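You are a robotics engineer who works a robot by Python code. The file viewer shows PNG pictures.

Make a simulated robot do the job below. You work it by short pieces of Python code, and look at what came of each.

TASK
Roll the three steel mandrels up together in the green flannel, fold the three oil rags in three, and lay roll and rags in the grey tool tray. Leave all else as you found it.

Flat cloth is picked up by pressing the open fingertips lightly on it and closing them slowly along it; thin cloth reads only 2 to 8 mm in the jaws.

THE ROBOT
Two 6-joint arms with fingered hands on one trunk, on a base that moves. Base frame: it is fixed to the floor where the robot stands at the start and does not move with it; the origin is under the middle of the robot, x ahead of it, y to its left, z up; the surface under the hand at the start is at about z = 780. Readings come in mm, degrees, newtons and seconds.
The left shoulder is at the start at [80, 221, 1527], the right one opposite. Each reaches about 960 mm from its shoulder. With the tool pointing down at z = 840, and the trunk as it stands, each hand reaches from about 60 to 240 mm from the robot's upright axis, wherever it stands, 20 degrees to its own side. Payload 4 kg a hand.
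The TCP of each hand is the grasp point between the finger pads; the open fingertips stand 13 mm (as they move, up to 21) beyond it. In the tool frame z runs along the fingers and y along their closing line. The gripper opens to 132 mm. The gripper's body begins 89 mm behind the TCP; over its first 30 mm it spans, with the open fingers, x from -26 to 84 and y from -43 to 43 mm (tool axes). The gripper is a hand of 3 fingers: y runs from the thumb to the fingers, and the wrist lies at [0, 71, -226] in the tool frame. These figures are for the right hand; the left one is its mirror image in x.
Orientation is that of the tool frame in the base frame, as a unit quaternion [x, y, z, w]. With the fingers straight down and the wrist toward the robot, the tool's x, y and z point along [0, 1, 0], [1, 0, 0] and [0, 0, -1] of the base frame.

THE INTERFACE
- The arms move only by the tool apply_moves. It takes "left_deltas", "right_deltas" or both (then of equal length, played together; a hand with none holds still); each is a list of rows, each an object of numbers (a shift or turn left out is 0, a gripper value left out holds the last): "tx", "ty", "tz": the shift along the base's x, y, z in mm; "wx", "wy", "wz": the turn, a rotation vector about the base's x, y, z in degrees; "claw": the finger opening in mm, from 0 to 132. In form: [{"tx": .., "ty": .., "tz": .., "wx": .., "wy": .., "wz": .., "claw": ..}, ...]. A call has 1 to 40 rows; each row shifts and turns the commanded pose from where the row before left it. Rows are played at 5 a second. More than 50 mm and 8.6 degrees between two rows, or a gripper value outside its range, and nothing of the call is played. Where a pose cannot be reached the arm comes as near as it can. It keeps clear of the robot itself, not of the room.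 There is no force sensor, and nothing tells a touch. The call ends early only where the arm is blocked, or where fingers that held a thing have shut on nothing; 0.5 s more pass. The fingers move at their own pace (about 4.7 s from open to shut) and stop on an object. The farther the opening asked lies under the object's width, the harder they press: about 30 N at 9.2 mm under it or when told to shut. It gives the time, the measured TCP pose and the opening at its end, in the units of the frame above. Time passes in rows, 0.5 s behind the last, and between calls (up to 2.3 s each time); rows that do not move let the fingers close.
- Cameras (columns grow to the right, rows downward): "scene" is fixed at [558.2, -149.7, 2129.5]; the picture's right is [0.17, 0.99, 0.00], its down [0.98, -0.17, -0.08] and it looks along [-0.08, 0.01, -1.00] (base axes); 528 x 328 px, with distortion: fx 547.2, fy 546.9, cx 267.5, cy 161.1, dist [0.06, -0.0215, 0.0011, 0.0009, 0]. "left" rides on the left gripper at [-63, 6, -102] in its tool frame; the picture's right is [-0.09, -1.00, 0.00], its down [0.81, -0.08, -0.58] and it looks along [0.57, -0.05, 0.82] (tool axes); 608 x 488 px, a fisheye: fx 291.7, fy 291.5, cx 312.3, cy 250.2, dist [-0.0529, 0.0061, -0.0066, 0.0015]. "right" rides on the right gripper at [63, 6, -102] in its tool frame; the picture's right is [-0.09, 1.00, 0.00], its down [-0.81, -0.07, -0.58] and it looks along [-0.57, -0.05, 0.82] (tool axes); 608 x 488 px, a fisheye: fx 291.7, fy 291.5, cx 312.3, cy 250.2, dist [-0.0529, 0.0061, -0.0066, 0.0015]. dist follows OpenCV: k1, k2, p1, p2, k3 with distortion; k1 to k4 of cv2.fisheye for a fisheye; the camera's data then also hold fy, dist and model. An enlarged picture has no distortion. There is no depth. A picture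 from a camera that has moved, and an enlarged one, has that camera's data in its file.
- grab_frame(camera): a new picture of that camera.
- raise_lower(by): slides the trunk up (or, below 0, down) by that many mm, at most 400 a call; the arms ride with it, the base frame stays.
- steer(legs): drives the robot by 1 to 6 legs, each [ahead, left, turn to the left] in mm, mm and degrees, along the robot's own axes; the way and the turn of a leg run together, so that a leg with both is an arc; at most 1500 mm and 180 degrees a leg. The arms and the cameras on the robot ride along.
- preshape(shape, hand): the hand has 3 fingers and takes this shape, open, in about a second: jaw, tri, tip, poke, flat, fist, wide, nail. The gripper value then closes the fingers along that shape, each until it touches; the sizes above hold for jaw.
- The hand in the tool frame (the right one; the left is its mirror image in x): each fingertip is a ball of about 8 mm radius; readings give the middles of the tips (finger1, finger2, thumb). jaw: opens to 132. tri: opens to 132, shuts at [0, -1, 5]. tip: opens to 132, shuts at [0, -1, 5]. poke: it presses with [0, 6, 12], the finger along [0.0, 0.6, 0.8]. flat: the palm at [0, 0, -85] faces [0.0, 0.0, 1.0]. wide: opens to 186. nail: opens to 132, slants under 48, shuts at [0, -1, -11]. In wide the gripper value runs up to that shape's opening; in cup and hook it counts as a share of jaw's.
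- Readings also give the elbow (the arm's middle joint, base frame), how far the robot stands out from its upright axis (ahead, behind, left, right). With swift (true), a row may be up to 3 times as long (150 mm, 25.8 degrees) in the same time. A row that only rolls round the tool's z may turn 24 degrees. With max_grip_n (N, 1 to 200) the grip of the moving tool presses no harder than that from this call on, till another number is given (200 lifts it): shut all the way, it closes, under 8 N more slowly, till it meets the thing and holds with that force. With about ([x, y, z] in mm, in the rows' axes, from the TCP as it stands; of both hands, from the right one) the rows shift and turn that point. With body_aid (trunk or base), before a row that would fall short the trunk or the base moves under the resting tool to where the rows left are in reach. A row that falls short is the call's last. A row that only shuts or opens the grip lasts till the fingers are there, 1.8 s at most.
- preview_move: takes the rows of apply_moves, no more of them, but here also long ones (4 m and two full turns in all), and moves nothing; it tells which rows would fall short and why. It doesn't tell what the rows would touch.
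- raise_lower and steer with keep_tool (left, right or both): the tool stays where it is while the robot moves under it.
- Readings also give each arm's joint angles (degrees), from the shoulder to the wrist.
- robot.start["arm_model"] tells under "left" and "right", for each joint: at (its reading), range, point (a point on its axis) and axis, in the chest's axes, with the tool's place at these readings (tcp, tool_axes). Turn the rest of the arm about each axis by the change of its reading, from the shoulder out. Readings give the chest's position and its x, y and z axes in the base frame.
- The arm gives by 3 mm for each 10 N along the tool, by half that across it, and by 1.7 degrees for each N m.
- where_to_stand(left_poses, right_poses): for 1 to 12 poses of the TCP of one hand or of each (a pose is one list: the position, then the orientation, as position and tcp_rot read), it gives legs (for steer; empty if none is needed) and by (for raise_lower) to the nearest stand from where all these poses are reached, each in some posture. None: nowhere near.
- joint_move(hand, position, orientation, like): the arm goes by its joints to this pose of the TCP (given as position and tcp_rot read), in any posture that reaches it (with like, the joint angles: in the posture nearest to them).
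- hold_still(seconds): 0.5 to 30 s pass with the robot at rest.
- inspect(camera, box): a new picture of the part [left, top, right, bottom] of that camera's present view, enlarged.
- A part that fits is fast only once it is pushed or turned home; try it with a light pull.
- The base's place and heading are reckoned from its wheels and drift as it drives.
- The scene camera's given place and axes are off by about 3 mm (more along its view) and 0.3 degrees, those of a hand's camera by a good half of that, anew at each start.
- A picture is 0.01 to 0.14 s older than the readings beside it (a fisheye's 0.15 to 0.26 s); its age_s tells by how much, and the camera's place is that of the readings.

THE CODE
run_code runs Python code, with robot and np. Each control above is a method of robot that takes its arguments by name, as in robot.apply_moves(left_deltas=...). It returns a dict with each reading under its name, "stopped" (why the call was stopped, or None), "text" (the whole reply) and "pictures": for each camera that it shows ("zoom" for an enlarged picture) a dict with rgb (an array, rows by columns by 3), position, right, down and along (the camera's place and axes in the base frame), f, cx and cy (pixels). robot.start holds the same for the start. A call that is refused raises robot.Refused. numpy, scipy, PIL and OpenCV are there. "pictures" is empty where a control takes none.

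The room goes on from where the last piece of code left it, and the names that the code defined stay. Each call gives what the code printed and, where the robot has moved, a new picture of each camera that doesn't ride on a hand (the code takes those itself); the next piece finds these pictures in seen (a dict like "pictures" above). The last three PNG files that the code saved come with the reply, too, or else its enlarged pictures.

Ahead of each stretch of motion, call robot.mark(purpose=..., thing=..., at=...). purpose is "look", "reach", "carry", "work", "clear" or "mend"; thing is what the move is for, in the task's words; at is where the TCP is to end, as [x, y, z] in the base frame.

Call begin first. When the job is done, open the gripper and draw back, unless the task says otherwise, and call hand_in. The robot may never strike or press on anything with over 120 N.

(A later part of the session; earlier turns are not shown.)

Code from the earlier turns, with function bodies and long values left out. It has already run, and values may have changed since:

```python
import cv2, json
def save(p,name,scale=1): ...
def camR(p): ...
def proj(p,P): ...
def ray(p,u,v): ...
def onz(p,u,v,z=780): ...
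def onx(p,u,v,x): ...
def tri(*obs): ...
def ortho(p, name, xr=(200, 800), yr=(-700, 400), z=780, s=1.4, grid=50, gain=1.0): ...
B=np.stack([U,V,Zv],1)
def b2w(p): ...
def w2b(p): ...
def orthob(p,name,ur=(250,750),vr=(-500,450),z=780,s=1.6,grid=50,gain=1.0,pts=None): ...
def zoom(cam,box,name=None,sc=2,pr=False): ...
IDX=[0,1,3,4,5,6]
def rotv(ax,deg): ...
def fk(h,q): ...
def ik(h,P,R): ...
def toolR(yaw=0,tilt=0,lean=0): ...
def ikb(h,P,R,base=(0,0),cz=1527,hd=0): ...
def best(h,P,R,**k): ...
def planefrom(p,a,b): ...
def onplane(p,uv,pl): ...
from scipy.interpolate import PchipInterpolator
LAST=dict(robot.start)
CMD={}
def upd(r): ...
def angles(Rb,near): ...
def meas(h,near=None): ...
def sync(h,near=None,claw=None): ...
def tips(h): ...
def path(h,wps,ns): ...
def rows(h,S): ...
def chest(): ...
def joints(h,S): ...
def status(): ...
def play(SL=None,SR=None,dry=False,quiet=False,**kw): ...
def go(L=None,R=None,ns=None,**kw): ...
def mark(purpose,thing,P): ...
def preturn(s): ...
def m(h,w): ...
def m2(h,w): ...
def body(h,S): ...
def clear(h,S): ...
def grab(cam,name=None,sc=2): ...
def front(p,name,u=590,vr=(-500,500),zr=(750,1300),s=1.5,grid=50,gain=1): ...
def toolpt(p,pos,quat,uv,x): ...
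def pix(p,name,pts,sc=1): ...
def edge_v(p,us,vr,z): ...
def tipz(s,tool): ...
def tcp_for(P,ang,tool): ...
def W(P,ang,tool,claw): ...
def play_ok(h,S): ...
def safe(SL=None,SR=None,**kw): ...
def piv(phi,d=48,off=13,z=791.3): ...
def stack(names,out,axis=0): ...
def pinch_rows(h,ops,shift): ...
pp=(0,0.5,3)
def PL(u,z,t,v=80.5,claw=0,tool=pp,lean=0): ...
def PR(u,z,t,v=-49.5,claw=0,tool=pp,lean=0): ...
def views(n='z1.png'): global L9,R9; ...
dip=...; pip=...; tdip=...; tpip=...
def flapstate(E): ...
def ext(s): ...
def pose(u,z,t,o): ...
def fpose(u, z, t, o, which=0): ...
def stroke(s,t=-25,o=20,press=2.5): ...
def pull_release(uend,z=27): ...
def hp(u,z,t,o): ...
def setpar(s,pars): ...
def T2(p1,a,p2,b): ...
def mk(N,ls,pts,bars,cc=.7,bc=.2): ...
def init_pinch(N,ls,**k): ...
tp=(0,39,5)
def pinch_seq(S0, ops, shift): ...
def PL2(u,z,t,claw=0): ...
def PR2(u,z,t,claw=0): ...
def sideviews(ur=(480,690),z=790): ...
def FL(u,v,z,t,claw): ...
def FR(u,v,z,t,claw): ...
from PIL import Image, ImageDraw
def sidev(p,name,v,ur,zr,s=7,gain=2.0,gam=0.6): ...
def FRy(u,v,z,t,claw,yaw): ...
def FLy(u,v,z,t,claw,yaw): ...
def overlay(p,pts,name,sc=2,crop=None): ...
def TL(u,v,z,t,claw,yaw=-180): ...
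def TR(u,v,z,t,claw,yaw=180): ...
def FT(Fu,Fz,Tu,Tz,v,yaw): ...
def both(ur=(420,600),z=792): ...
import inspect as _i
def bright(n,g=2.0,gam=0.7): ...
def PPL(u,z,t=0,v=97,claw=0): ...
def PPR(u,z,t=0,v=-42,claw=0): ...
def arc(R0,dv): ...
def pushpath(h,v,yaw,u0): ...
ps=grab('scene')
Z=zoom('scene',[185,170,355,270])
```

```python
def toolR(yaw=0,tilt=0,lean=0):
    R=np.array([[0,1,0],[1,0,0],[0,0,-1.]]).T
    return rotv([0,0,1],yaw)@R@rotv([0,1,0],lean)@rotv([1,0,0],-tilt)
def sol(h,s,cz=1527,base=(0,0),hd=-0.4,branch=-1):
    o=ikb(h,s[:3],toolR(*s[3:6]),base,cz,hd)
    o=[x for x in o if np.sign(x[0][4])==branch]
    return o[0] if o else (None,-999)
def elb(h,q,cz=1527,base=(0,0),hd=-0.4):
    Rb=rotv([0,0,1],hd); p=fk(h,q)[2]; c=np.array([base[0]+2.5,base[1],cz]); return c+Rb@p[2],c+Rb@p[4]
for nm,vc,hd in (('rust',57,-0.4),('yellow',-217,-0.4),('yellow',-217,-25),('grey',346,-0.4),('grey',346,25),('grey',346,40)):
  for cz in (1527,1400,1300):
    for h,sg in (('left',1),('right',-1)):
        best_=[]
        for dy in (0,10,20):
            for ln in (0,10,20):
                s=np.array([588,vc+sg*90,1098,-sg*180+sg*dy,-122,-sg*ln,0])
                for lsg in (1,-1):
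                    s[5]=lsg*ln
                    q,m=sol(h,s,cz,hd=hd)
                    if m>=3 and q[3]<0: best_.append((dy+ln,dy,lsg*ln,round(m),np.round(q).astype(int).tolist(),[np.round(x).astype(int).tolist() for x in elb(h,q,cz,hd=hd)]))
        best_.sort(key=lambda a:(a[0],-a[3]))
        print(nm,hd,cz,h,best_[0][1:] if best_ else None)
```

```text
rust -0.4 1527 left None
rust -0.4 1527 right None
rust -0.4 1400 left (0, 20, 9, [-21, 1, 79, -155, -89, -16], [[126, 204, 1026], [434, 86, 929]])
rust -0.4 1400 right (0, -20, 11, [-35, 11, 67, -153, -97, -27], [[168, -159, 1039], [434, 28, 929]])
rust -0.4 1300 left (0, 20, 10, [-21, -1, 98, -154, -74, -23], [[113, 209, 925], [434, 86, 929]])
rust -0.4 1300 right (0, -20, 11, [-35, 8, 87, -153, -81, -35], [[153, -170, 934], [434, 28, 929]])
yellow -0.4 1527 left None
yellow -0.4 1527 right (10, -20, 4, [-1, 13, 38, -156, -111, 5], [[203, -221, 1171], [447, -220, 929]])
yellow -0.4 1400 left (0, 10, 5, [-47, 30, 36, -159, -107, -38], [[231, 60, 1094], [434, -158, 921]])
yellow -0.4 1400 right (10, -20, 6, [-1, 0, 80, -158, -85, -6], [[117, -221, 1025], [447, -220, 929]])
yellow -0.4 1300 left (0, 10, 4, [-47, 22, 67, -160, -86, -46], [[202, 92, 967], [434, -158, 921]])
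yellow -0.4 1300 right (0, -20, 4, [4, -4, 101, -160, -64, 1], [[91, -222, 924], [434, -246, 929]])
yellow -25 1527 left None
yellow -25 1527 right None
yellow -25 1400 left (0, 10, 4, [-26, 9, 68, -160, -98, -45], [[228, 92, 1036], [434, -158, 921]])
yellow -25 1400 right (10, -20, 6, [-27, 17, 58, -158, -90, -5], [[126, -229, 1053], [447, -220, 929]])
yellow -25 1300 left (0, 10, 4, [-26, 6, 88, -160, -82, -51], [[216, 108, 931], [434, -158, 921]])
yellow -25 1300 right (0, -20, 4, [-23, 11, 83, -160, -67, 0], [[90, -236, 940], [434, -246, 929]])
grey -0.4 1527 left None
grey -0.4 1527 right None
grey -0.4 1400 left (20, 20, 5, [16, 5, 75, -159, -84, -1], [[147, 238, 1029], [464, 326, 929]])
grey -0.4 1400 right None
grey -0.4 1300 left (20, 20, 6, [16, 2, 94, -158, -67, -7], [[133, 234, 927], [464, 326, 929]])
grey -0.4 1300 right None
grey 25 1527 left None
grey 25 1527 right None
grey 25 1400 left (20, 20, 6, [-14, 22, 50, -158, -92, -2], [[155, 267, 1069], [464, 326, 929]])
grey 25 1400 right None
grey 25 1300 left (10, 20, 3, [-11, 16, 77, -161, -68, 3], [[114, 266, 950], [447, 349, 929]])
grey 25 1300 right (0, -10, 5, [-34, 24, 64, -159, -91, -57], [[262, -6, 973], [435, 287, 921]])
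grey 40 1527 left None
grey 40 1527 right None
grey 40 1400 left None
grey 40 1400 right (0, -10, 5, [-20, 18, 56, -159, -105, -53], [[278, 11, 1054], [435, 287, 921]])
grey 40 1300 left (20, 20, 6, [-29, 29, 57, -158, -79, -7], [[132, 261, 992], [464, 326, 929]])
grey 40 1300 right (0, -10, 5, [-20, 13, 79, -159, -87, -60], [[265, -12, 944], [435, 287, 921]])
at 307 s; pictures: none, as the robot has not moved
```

```python
def hand_spheres(h,s):
    o=max(s[6],0); I=lambda v:np.interp(o,OO,v); sg=1 if h=='right' else -1
    P=[]
    for x in (12,-12):
        ch=[(x,o/2+8,5,8),(x,I([21,26,30.5,37,43,52,71]),5+I([-14,-14.5,-14.5,-15.5,-16.8,-17.3,-23]),10),(x,I([37,40,43,47.4,52,56,59]),5+I([-45,-45,-46,-48,-50,-53,-55]),12),(x,28,-92,14)]
        ch=np.array(ch,float); P+=list(ch)+list((ch[1:]+ch[:-1])/2)
    ch=np.array([(0,-(o/2+8.5),4,9.5),(0,-I([15,20,25,32,38,47,66]),-17,10),(0,-I([38,41,45,50,54,58,58]),5+I([-45,-45,-46,-48,-50,-53,-55]),13),(0,-28,-92,15)],float)
    P+=list(ch)+list((ch[1:]+ch[:-1])/2)
    nd=len(P)
    P+=[(0,0,-120,42),(0,18,-160,42),(0,45,-195,45),(0,71,-226,62),(sg*66,6,-108,24),(sg*40,6,-118,15),(-sg*42,10,-140,16)]
    P=np.array(P,float); Rm=toolR(*s[3:6])
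    return np.c_[s[:3]+P[:,:3]@Rm.T,P[:,3]],nd
def arm_spheres(h,s,q):
    C,Rc=chest(); pts=fk(h,q)[2]; E=w2b(C+Rc@pts[2]); Wc=w2b(C+Rc@pts[4])
    H,nd=hand_spheres(h,s)
    A=[list(E)+[68]]+[list(E+(Wc-E)*t)+[r] for t,r in ((.2,55),(.4,42),(.6,42),(.8,50))]
    return np.vstack([H,A]),nd
RAGS={'grey':(222,468),'rust':(-68,182),'yellow':(-340,-98)}
def boxd(P,lo,hi):
    d=np.maximum(np.maximum(np.array(lo)-P[:,:3],P[:,:3]-np.array(hi)),0); return (np.linalg.norm(d,axis=1)-P[:,3]).min()
def room(P,nd,skip=()):
    o={'bench':boxd(P[nd:],(327,-455,700),(700,900,781)),'tips':(P[:nd,2]-P[:nd,3]).min()-780.3,'wall':(700-P[:,0]-P[:,3]).min(),'rwall':(P[:,1]-P[:,3]+462).min(),'rail':boxd(P,(590,-400,1203),(612,560,1225))}
    o['tray']=min(boxd(P,(352,-405,781),(358,-128,844)),boxd(P,(666,-405,781),(672,-128,844)),boxd(P,(352,-135,781),(672,-128,844)),boxd(P,(352,-405,781),(672,-398,844)))
    for k,(a,b) in RAGS.items():
        if k not in skip: o[k]=boxd(P,(573,a,1070),(624,b,1228))
    return o
def check(SL=None,SR=None,skip=(),pr=True):
    n=len(SL if SL is not None else SR); out={}; PP={}
    for h,S in (('left',SL),('right',SR)):
        if S is None: S=np.array([CMD[h]]*n)
        J=joints(h,S); PP[h]=[]
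        for i,(s,j) in enumerate(zip(S,J)):
            if j[0] is None: out[h+' unreachable']=(-999,i); PP[h].append(None); continue
            P,nd=arm_spheres(h,s,j[0]); PP[h].append(P)
            d=room(P,nd,skip); d['margin']=j[1]; d['|q5|']=abs(j[0][4]); d['-dq']=-j[2]; d['minu']=(P[:-5,0]-P[:-5,3]).min()
            for k,v in d.items():
                if h+' '+k not in out or v<out[h+' '+k][0]: out[h+' '+k]=(round(float(v)),i)
        if pr and J[-1][0] is not None: print(h,'end q',np.round(J[-1][0]).astype(int).tolist())
    dd=[(np.linalg.norm(a[:,None,:3]-b[None,:,:3],axis=2)-a[:,None,3]-b[None,:,3]).min() if a is not None and b is not None else 999 for a,b in zip(PP['left'],PP['right'])]
    out['hands']=(round(min(dd)),int(np.argmin(dd)))
    if pr:
        for h in ('left','right'): print(h,{k[len(h)+1:]:v for k,v in out.items() if k.startswith(h) and (v[0]<60 or 'minu' in k)})
        print('hands',out['hands'])
    return out
def TH_(u,v,z,yaw,t,claw,lean=0): return W((u,v,z),(yaw,t,lean),(0,-claw/2-8.5,4),claw)
def PN(u,v,z,yaw,t,claw=0,lean=0): return W((u,v,z),(yaw,t,lean),pp,claw)
for h,v,ys in (('left',147,(-28,-20,0,8)),('right',-33,(-5,0,5,35,42))):
    for y in ys:
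        print(h,y)
        for s in (TH_(598,v,1095,y,125,45),PN(500,v,1105,y,100),PN(415,v,1095,y,70),PN(550,v,1060,y,65),PN(465,v,965,y,45),PN(555,v,875,y,35),PN(475,v,800,y,25)):
            q,m=sol(h,s); print('   ',np.round(q).astype(int).tolist(),round(m),[np.round(x).astype(int).tolist() for x in elb(h,q)])
```

```text
left -28
    [8, -10, 88, 97, -36, -102] 56 [[56, 216, 1151], [380, 263, 1047]]
    [11, -26, 116, 47, -47, -58] 31 [[-46, 197, 1173], [290, 258, 1134]]
    [6, -34, 137, 16, -79, -33] 10 [[-93, 203, 1194], [247, 237, 1239]]
    [2, -10, 118, 12, -86, -28] 29 [[56, 219, 1151], [393, 230, 1220]]
    [-4, -15, 115, 2, -95, -24] 20 [[24, 224, 1155], [366, 200, 1176]]
    [-5, 5, 82, -2, -92, -23] 23 [[152, 214, 1157], [490, 182, 1103]]
    [-9, 1, 76, -5, -91, -18] 24 [[126, 213, 1153], [446, 163, 1037]]
left -20
    [3, -12, 91, 105, -23, -108] 54 [[39, 219, 1153], [366, 231, 1047]]
    [3, -29, 117, 34, -36, -41] 30 [[-64, 214, 1180], [277, 228, 1134]]
    [-3, -36, 138, 9, -74, -17] 9 [[-106, 230, 1200], [236, 212, 1239]]
    [-2, -11, 119, 7, -84, -17] 28 [[46, 222, 1152], [383, 208, 1220]]
    [-7, -16, 115, 1, -95, -13] 20 [[19, 228, 1156], [360, 186, 1176]]
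    [-6, 4, 83, -1, -92, -13] 23 [[148, 212, 1156], [486, 172, 1103]]
    [-9, 1, 76, -3, -91, -10] 24 [[125, 213, 1153], [444, 159, 1037]]
left 0
    [-15, -13, 91, -113, -16, 115] 51 [[36, 233, 1153], [352, 147, 1047]]
    [-22, -29, 117, -34, -36, 40] 30 [[-54, 275, 1180], [263, 147, 1134]]
    [-27, -35, 138, -14, -77, 27] 9 [[-80, 303, 1197], [224, 147, 1239]]
    [-14, -12, 119, -6, -83, 14] 28 [[45, 230, 1152], [373, 147, 1220]]
    [-15, -15, 115, -1, -95, 15] 20 [[21, 237, 1156], [353, 147, 1176]]
    [-10, 4, 83, 1, -92, 10] 23 [[147, 208, 1156], [481, 147, 1103]]
    [-11, 1, 76, 3, -91, 11] 24 [[125, 212, 1153], [442, 147, 1037]]
left 8
    [-21, -11, 90, -100, -30, 104] 55 [[49, 233, 1152], [354, 113, 1047]]
    [-30, -26, 116, -47, -47, 58] 31 [[-31, 286, 1173], [265, 114, 1134]]
    [-34, -32, 137, -20, -82, 41] 10 [[-54, 314, 1188], [226, 121, 1239]]
    [-18, -10, 118, -11, -85, 25] 29 [[54, 230, 1151], [374, 123, 1220]]
    [-18, -15, 114, -2, -95, 26] 20 [[28, 238, 1155], [354, 132, 1176]]
    [-11, 5, 82, 2, -92, 20] 23 [[149, 206, 1157], [482, 137, 1103]]
    [-12, 1, 76, 5, -91, 20] 24 [[126, 211, 1153], [442, 143, 1037]]
right -5
    [-38, -3, 82, -95, -42, 101] 63 [[92, -211, 1151], [353, -12, 1046]]
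    [-49, -16, 108, -53, -61, 67] 39 [[36, -270, 1156], [264, -13, 1134]]
    [-55, -19, 128, -25, -93, 54] 19 [[31, -289, 1160], [225, -17, 1239]]
    [-35, -3, 111, -16, -88, 37] 27 [[96, -210, 1151], [373, -18, 1220]]
    [-36, -7, 107, -3, -97, 40] 18 [[75, -224, 1150], [354, -24, 1176]]
    [-26, 11, 74, 3, -90, 31] 25 [[177, -174, 1167], [482, -27, 1102]]
    [-28, 8, 67, 8, -88, 31] 27 [[158, -180, 1161], [442, -31, 1037]]
right 0
    [-35, -5, 84, -97, -35, 103] 61 [[82, -220, 1150], [352, -34, 1046]]
    [-46, -18, 110, -50, -54, 62] 37 [[23, -279, 1159], [263, -34, 1134]]
    [-53, -21, 130, -23, -90, 48] 17 [[19, -299, 1163], [225, -34, 1239]]
    [-33, -4, 112, -13, -87, 31] 28 [[89, -215, 1151], [373, -34, 1220]]
    [-35, -7, 108, -3, -96, 34] 19 [[70, -227, 1150], [353, -34, 1176]]
    [-25, 11, 75, 2, -90, 25] 25 [[175, -177, 1166], [482, -34, 1102]]
    [-28, 8, 67, 7, -89, 26] 26 [[157, -181, 1161], [442, -34, 1037]]
right 5
    [-32, -7, 86, -101, -27, 105] 59 [[72, -225, 1150], [353, -55, 1047]]
    [-43, -20, 112, -45, -48, 55] 35 [[10, -284, 1162], [264, -54, 1134]]
    [-50, -23, 131, -20, -86, 42] 16 [[7, -306, 1167], [225, -50, 1239]]
    [-31, -5, 113, -10, -85, 24] 30 [[83, -219, 1150], [373, -49, 1220]]
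    [-33, -8, 109, -2, -96, 28] 19 [[66, -230, 1151], [354, -43, 1176]]
    [-25, 10, 76, 2, -91, 19] 24 [[173, -179, 1165], [482, -40, 1102]]
    [-27, 7, 68, 6, -89, 21] 26 [[156, -182, 1161], [442, -37, 1037]]
right 35
    [-9, -7, 86, 101, -27, -105] 59 [[72, -222, 1150], [396, -175, 1047]]
    [-13, -23, 114, 32, -37, -38] 33 [[-28, -246, 1167], [306, -170, 1134]]
    [-24, -28, 134, 6, -77, -11] 13 [[-51, -278, 1178], [259, -143, 1239]]
    [-15, -6, 114, 8, -84, -19] 31 [[79, -221, 1150], [405, -135, 1220]]
    [-23, -9, 110, 1, -96, -12] 19 [[57, -231, 1151], [373, -98, 1176]]
    [-20, 10, 76, -1, -91, -16] 24 [[175, -188, 1165], [495, -76, 1102]]
    [-25, 7, 68, -3, -90, -10] 25 [[156, -186, 1160], [448, -53, 1037]]
right 42
    [-4, -4, 83, 96, -38, -102] 62 [[88, -221, 1150], [415, -198, 1047]]
    [-7, -21, 112, 44, -46, -53] 35 [[-17, -233, 1163], [324, -192, 1134]]
    [-18, -27, 134, 12, -80, -24] 13 [[-49, -261, 1175], [273, -161, 1239]]
    [-12, -4, 112, 12, -86, -29] 29 [[88, -219, 1150], [418, -152, 1220]]
    [-21, -9, 109, 2, -96, -21] 19 [[60, -228, 1151], [382, -108, 1176]]
    [-19, 10, 75, -2, -90, -24] 25 [[179, -188, 1166], [500, -83, 1102]]
    [-24, 7, 68, -5, -90, -17] 25 [[157, -186, 1160], [451, -56, 1037]]
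at 307 s; pictures: none, as the robot has not moved
```

```python
def q_of(h,s,near=None):
    C,Rc=chest(); o=ik(h,Rc.T@(b2w(s[:3])-C),Rc.T@B@toolR(*s[3:6]))
    if near is None: return [x for x in o if x[0][4]<0][0][0]
    return min(o,key=lambda a:np.abs(a[0]-near).max())[0]
def s_of(h,q,near,claw):
    C,Rc=chest(); P,Rm,_=fk(h,q); return np.concatenate([w2b(C+Rc@P),angles(B.T@Rc@Rm,near),[claw]])
def jpath(h,qs,ns,claws,target=None):
    q0=q_of(h,CMD[h],np.array(LAST[h+'_joint angles'])[IDX])
    K=np.array([np.r_[q0,CMD[h][6]]]+[np.r_[q,c] for q,c in zip(qs,claws)]); t=np.r_[0,np.cumsum(ns)].astype(float)
    Q=PchipInterpolator(np.r_[-1,t,t[-1]+1],np.vstack([K[0],K,K[-1]]))(np.arange(1,int(t[-1])+1))
    S=[];near=CMD[h][3:6]
    for q in Q:
        s=s_of(h,q[:6],near,q[6]); near=s[3:6]; S.append(s)
    S=np.array(S)
    if target is not None: S[-1]=target
    return S
def trap(n,a=0.2):
    t=np.arange(1,n+1)/n; v=1/(1-a)
    return np.where(t<a,v*t*t/(2*a),np.where(t>1-a,1-v*(1-t)**2/(2*a),v*(t-a/2)))
def jlin(h,target,n,bump=None,near=None):
    q0=q_of(h,CMD[h],np.array(LAST[h+'_joint angles'])[IDX]); q1=q_of(h,target,near); S=[]; nr=CMD[h][3:6]
    for f in trap(n):
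        q=q0+(q1-q0)*f+(np.array(bump)*np.sin(np.pi*f) if bump is not None else 0)
        s=s_of(h,q,nr,target[6]); nr=s[3:6]; S.append(s)
    S=np.array(S); S[-1]=target; return S
tL=TH_(535,150,1040,-22,125,45); tR=TH_(535,-36,1040,0,125,45)
print(np.round(q_of('left',tL)),np.round(q_of('right',tR)))
SL=jlin('left',tL,30,[5,-3,8,0,0,0]); SR=jlin('right',tR,30,[5,-3,8,0,0,0])
o=check(SL,SR)
print(np.round(SL[::3]).astype(int)); print(np.round(SR[::3]).astype(int))
r=play(SL,SR,dry=True)
```

```text
[   6.  -17.   85.  119.  -32. -126.] [ -41.  -10.   78. -106.  -43.  116.]
left end q [6, -17, 85, 119, -32, -126]
right end q [-41, -10, 78, -106, -43, 116]
left {'tips': (41, 4), 'rust': (39, 29), 'margin': (45, 29), '|q5|': (25, 0), '-dq': (-7, 6), 'minu': (244, 29)}
right {'tips': (48, 1), 'rust': (4, 19), 'margin': (56, 29), '|q5|': (30, 0), '-dq': (-10, 6), 'minu': (226, 29)}
hands (-12, 0)
[[ 584   85  850 -180  -20    1   45]
 [ 571   86  846 -175  -17    8   45]
 [ 548   81  846 -164   -8   24   45]
 [ 530   69  865 -147    6   40   45]
 [ 520   56  897 -120   31   52   45]
 [ 515   51  939  -86   64   54   45]
 [ 515   58  983  -57   92   45   45]
 [ 516   81 1023  -39  110   30   45]
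 [ 517  121 1051  -28  120   13   45]
 [ 516  152 1062  -23  124    2   45]]
[[ 584  -25  851  180  -20   -1   45]
 [ 583  -19  856  174  -21   -9   45]
 [ 586   -6  876  162  -21  -27   45]
 [ 591    4  909  148  -17  -48   45]
 [ 594    8  950  122    3  -67   45]
 [ 590    6  991   53   68  -73   45]
 [ 577   -1 1026   12  107  -57   45]
 [ 557  -12 1051    2  118  -37   45]
 [ 532  -26 1063   -1  123  -15   45]
 [ 517  -35 1063    0  125   -2   45]]
left rows 30 max step 16.7 mm 7.5 deg min margin 45 max dq 7 end q [6.0, -17.0, 85.0, 119.0, -32.0, -126.0]
right rows 30 max step 14.0 mm 8.1 deg min margin 56 max dq 10 end q [-41.0, -10.0, 78.0, -106.0, -43.0, 116.0]
every row is in reach
left fingertips at the last pose, as now bent (base frame): [[521.0, -32.0, 1093.0], [537.0, -14.0, 1091.0], [556.0, -48.0, 1036.0]]
right fingertips at the last pose, as now bent (base frame): [[459.0, -196.0, 1092.0], [451.0, -219.0, 1092.0], [490.0, -220.0, 1036.0]]
at 307 s; pictures: scene
```

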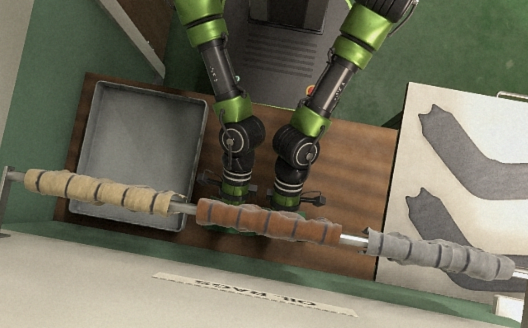

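```python
def bow(S,d):
    f=trap(len(S)); S=S.copy(); S[:,:3]+=np.sin(np.pi*f)[:,None]*np.array(d); return S
def handgap(SL,SR):
    JL=joints('left',SL); JR=joints('right',SR); o=[]
    for a,b,ja,jb in zip(SL,SR,JL,JR):
        A=arm_spheres('left',a,ja[0])[0]; B_=arm_spheres('right',b,jb[0])[0]
        o.append(round((np.linalg.norm(A[:,None,:3]-B_[None,:,:3],axis=2)-A[:,None,3]-B_[None,:,3]).min()))
    return o
SL=bow(jlin('left',tL,30),[-5,40,0]); SR=bow(jlin('right',tR,30),[-55,-25,5])
o=check(SL,SR); print(handgap(SL,SR))
r=play(SL,SR,dry=True)
```

```text
left end q [6, -17, 85, 119, -32, -126]
right end q [-41, -10, 78, -106, -43, 116]
left {'tips': (27, 6), 'rust': (39, 29), 'margin': (34, 12), '|q5|': (25, 0), '-dq': (-8, 7), 'minu': (244, 29)}
right {'tips': (46, 3), 'rust': (39, 29), 'margin': (54, 17), '|q5|': (30, 0), '-dq': (-10, 7), 'minu': (223, 21)}
hands (-12, 0)
[-12, -7, 0, 10, 23, 32, 23, 17, 14, 6, 2, 0, -4, -5, -6, -6, -4, -3, -1, 9, 20, 30, 48, 49, 48, 49, 51, 53, 55, 54]
left rows 30 max step 20.0 mm 7.3 deg min margin 34 max dq 8 end q [6.0, -17.0, 85.0, 119.0, -32.0, -126.0]
right rows 30 max step 13.8 mm 7.8 deg min margin 54 max dq 10 end q [-41.0, -10.0, 78.0, -106.0, -43.0, 116.0]
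every row is in reach
left fingertips at the last pose, as now bent (base frame): [[521.0, -32.0, 1093.0], [537.0, -14.0, 1091.0], [557.0, -48.0, 1037.0]]
right fingertips at the last pose, as now bent (base frame): [[459.0, -196.0, 1092.0], [451.0, -219.0, 1092.0], [490.0, -221.0, 1036.0]]
at 307 s; pictures: scene
```

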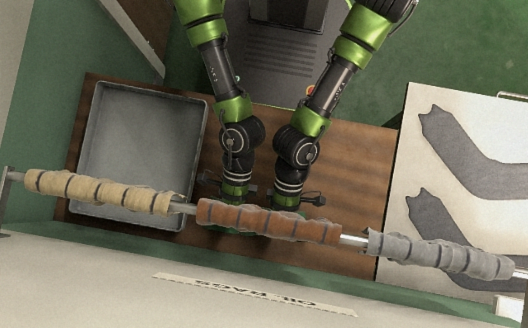

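```python
SL=bow(jlin('left',tL,30),[-5,70,6]); SR=bow(jlin('right',tR,30),[-55,-42,5])
o=check(SL,SR); g=handgap(SL,SR); print(g)
assert min(g[3:])>15
mark('reach','oil rag (rust)',tL)
r=safe(SL,SR,max_grip_n=20)
pl=grab('left','l.png',1.5); pr=grab('right','r.png',1.5)
```

```text
left end q [6, -17, 85, 119, -32, -126]
right end q [-41, -10, 78, -106, -43, 116]
left {'tips': (30, 6), 'rust': (39, 29), 'margin': (26, 10), '|q5|': (25, 4), '-dq': (-9, 6), 'minu': (244, 29)}
right {'tips': (46, 3), 'tray': (55, 9), 'rust': (39, 29), 'margin': (53, 19), '|q5|': (30, 0), '-dq': (-10, 8), 'minu': (223, 21)}
hands (-11, 0)
[-11, -5, 4, 18, 35, 49, 43, 39, 35, 32, 30, 24, 20, 17, 15, 15, 18, 22, 28, 35, 42, 54, 69, 66, 61, 57, 56, 55, 55, 54]
Traceback (most recent call last):
  File "code159", line 3, in <module>
    assert min(g[3:])>15
           ^^^^^^^^^^^^^
AssertionError
at 307 s; pictures: none, as the robot has not moved
```

```python
mark('reach','oil rag (rust)',tL)
r=safe(SL,SR,max_grip_n=20)
pl=grab('left','l.png',1.5); pr=grab('right','r.png',1.5)
```

```text
left cmd [515.5, 157.9, 1063.1, -22.0, 125.0, 0.0, 45.0] 
    meas [517.2, 157.3, 1061.9, -22.2, 124.9, -0.1, 45.1] q [5.4, -17.0, 0.0, 84.5, 119.3, -31.7, -126.0] 
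    tips [[500.1, 151.0, 1089.5], [509.5, 174.4, 1089.6], [537.7, 149.6, 1037.5]]
right cmd [513.9, -36.0, 1063.1, 0.0, 125.0, 0.0, 45.0] 
    meas [513.8, -35.5, 1061.9, -0.1, 125.1, 0.0, 45.1] q [-41.8, -9.7, 0.0, 78.2, -106.3, -43.8, 116.4] 
    tips [[501.1, -23.5, 1088.9], [500.4, -47.9, 1089.2], [535.7, -35.0, 1039.0]]
t 313.8 chest [1.7, -0.2, 1527.2] base [-2.6, -0.8, -20.8] stopped None
at 314 s; pictures: scene, l.png, r.png
```

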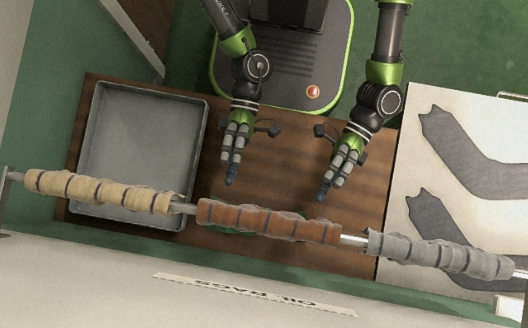

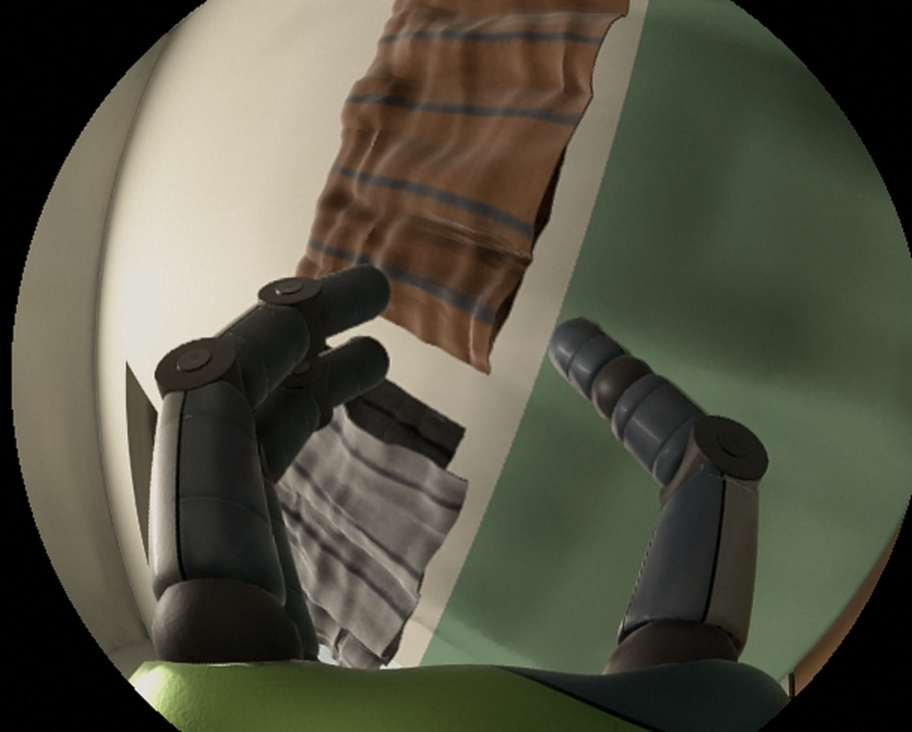

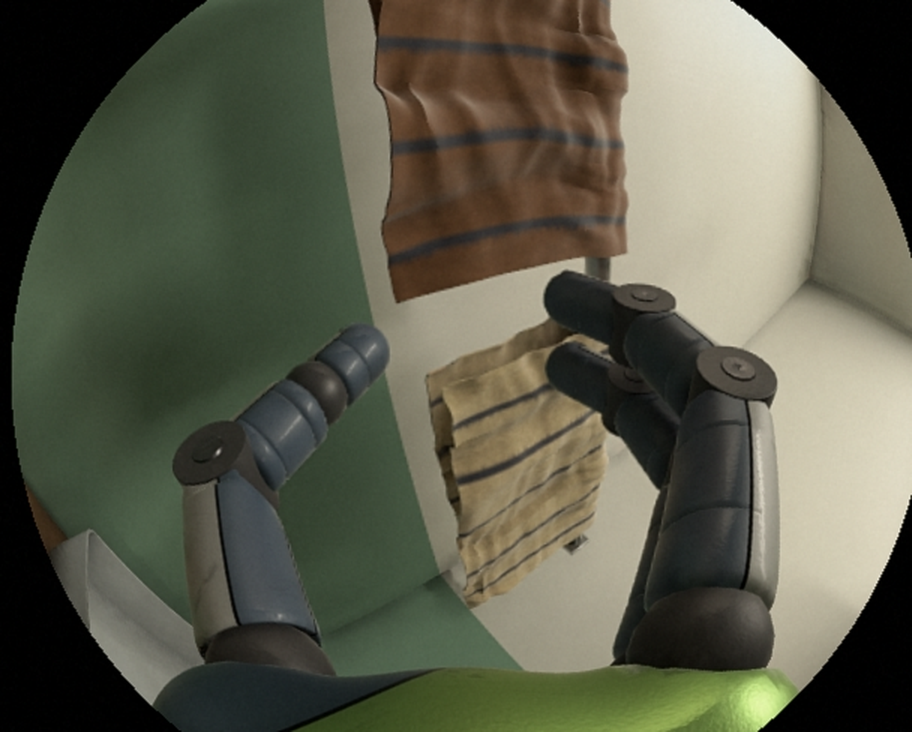

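```python
print(np.round(w2b(pl['position'])),np.round(w2b(pr['position'])))
front(pl,'fl.png',u=582,vr=(-130,260),zr=(1040,1250),s=3.8,grid=20,gain=1.6)
front(pr,'fr.png',u=582,vr=(-130,260),zr=(1040,1250),s=3.8,grid=20,gain=1.9)
stack(['fl.png','fr.png'],'f.png',0)
```

```text
[ 413.  132. 1008.] [ 426.   28. 1007.]
at 314 s; pictures: fl.png, fr.png, f.png
```

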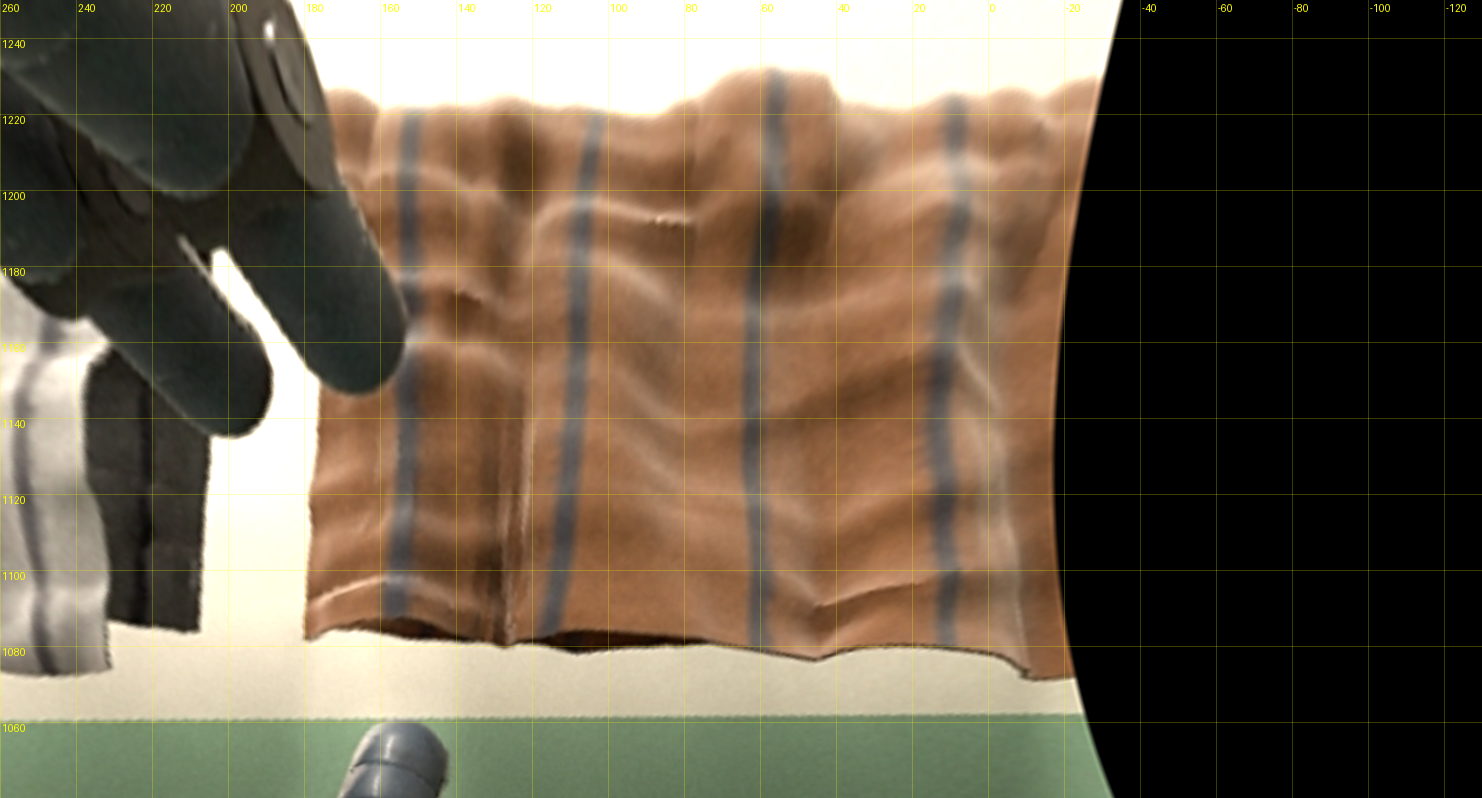

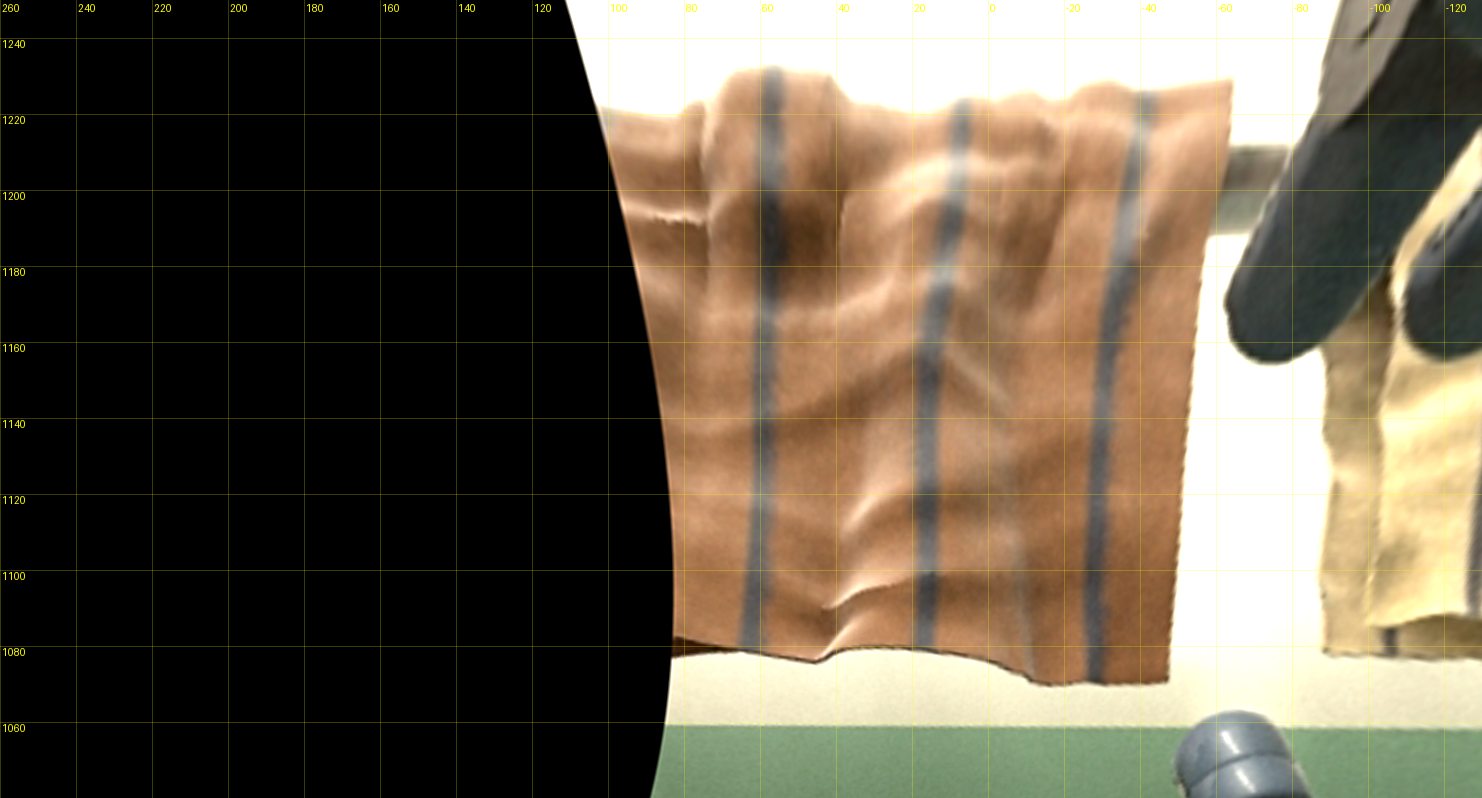

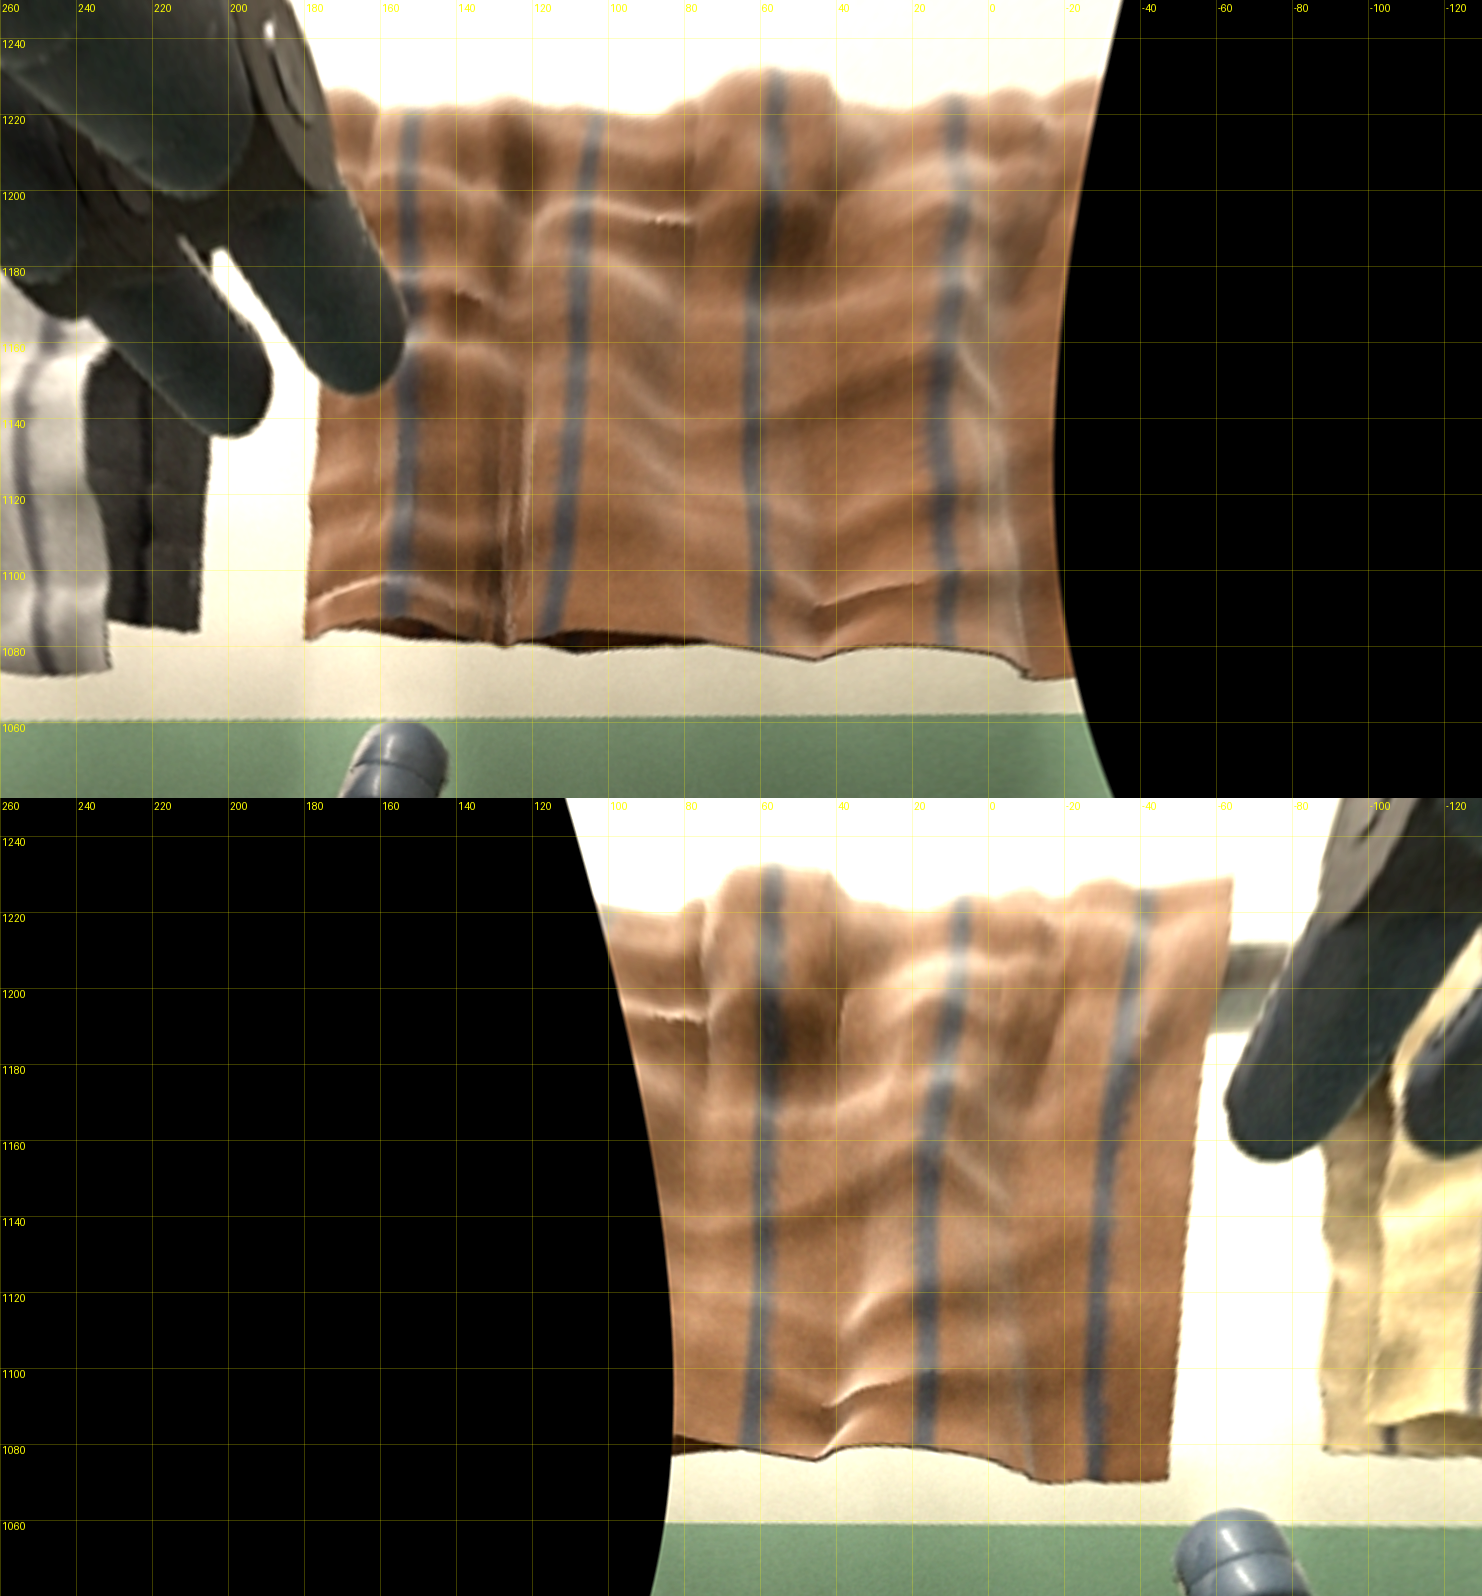

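```python
pl0,pr0=pl,pr
mark('reach','oil rag (rust)',[580,155,1082])
SL=path('left',[TH_(594,150,1060,-22,125,45)],[5]); SR=path('right',[TH_(608,-29,1055,0,125,45)],[5])
o=check(SL,SR,skip=('rust',))
r=safe(SL,SR)
pl=grab('left','l.png',1.5); pr=grab('right','r.png',1.5)
print(np.round(w2b(pl['position'])),np.round(w2b(pr['position'])))
front(pl,'fl.png',u=582,vr=(60,260),zr=(1040,1160),s=4.4,grid=20,gain=1.6)
front(pr,'fr.png',u=582,vr=(-130,70),zr=(1040,1160),s=4.4,grid=20,gain=1.9)
stack(['fl.png','fr.png'],'f.png',1); views(); stack(['z1.png','z2.png'],'zz.png',1); bright('zz.png',1.5,0.8); Image.open('f.png').save('f.png')
```

```text
left end q [4, -10, 82, 113, -29, -118]
right end q [-34, -1, 73, -108, -36, 115]
left {'grey': (38, 4), 'margin': (45, 0), '|q5|': (29, 4), '-dq': (-2, 2), 'minu': (250, 0)}
right {'yellow': (49, 4), 'margin': (56, 0), '|q5|': (36, 4), '-dq': (-2, 3), 'minu': (234, 0)}
hands (51, 4)
left cmd [574.5, 157.9, 1083.1, -22.0, 125.0, 0.0, 45.0] 
    meas [576.4, 157.3, 1082.0, -22.2, 124.9, -0.1, 45.1] q [4.3, -10.0, 0.0, 82.3, 113.0, -28.7, -118.2] 
    tips [[559.3, 151.0, 1109.6], [568.7, 174.3, 1109.7], [596.9, 149.5, 1057.6]]
right cmd [586.9, -29.0, 1078.1, 0.0, 125.0, 0.0, 45.0] 
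    meas [586.9, -28.7, 1076.8, -0.1, 125.1, 0.0, 45.1] q [-34.5, -1.4, 0.0, 72.7, -108.2, -36.4, 115.5] 
    tips [[574.2, -16.7, 1103.8], [573.5, -41.1, 1104.1], [608.8, -28.1, 1053.9]]
t 315.3 chest [2.2, -0.3, 1527.2] base [-2.6, -0.8, -20.8] stopped None
[ 472.  132. 1028.] [ 499.   35. 1022.]
at 315 s; pictures: scene, z2.png, zz.png, f.png
```

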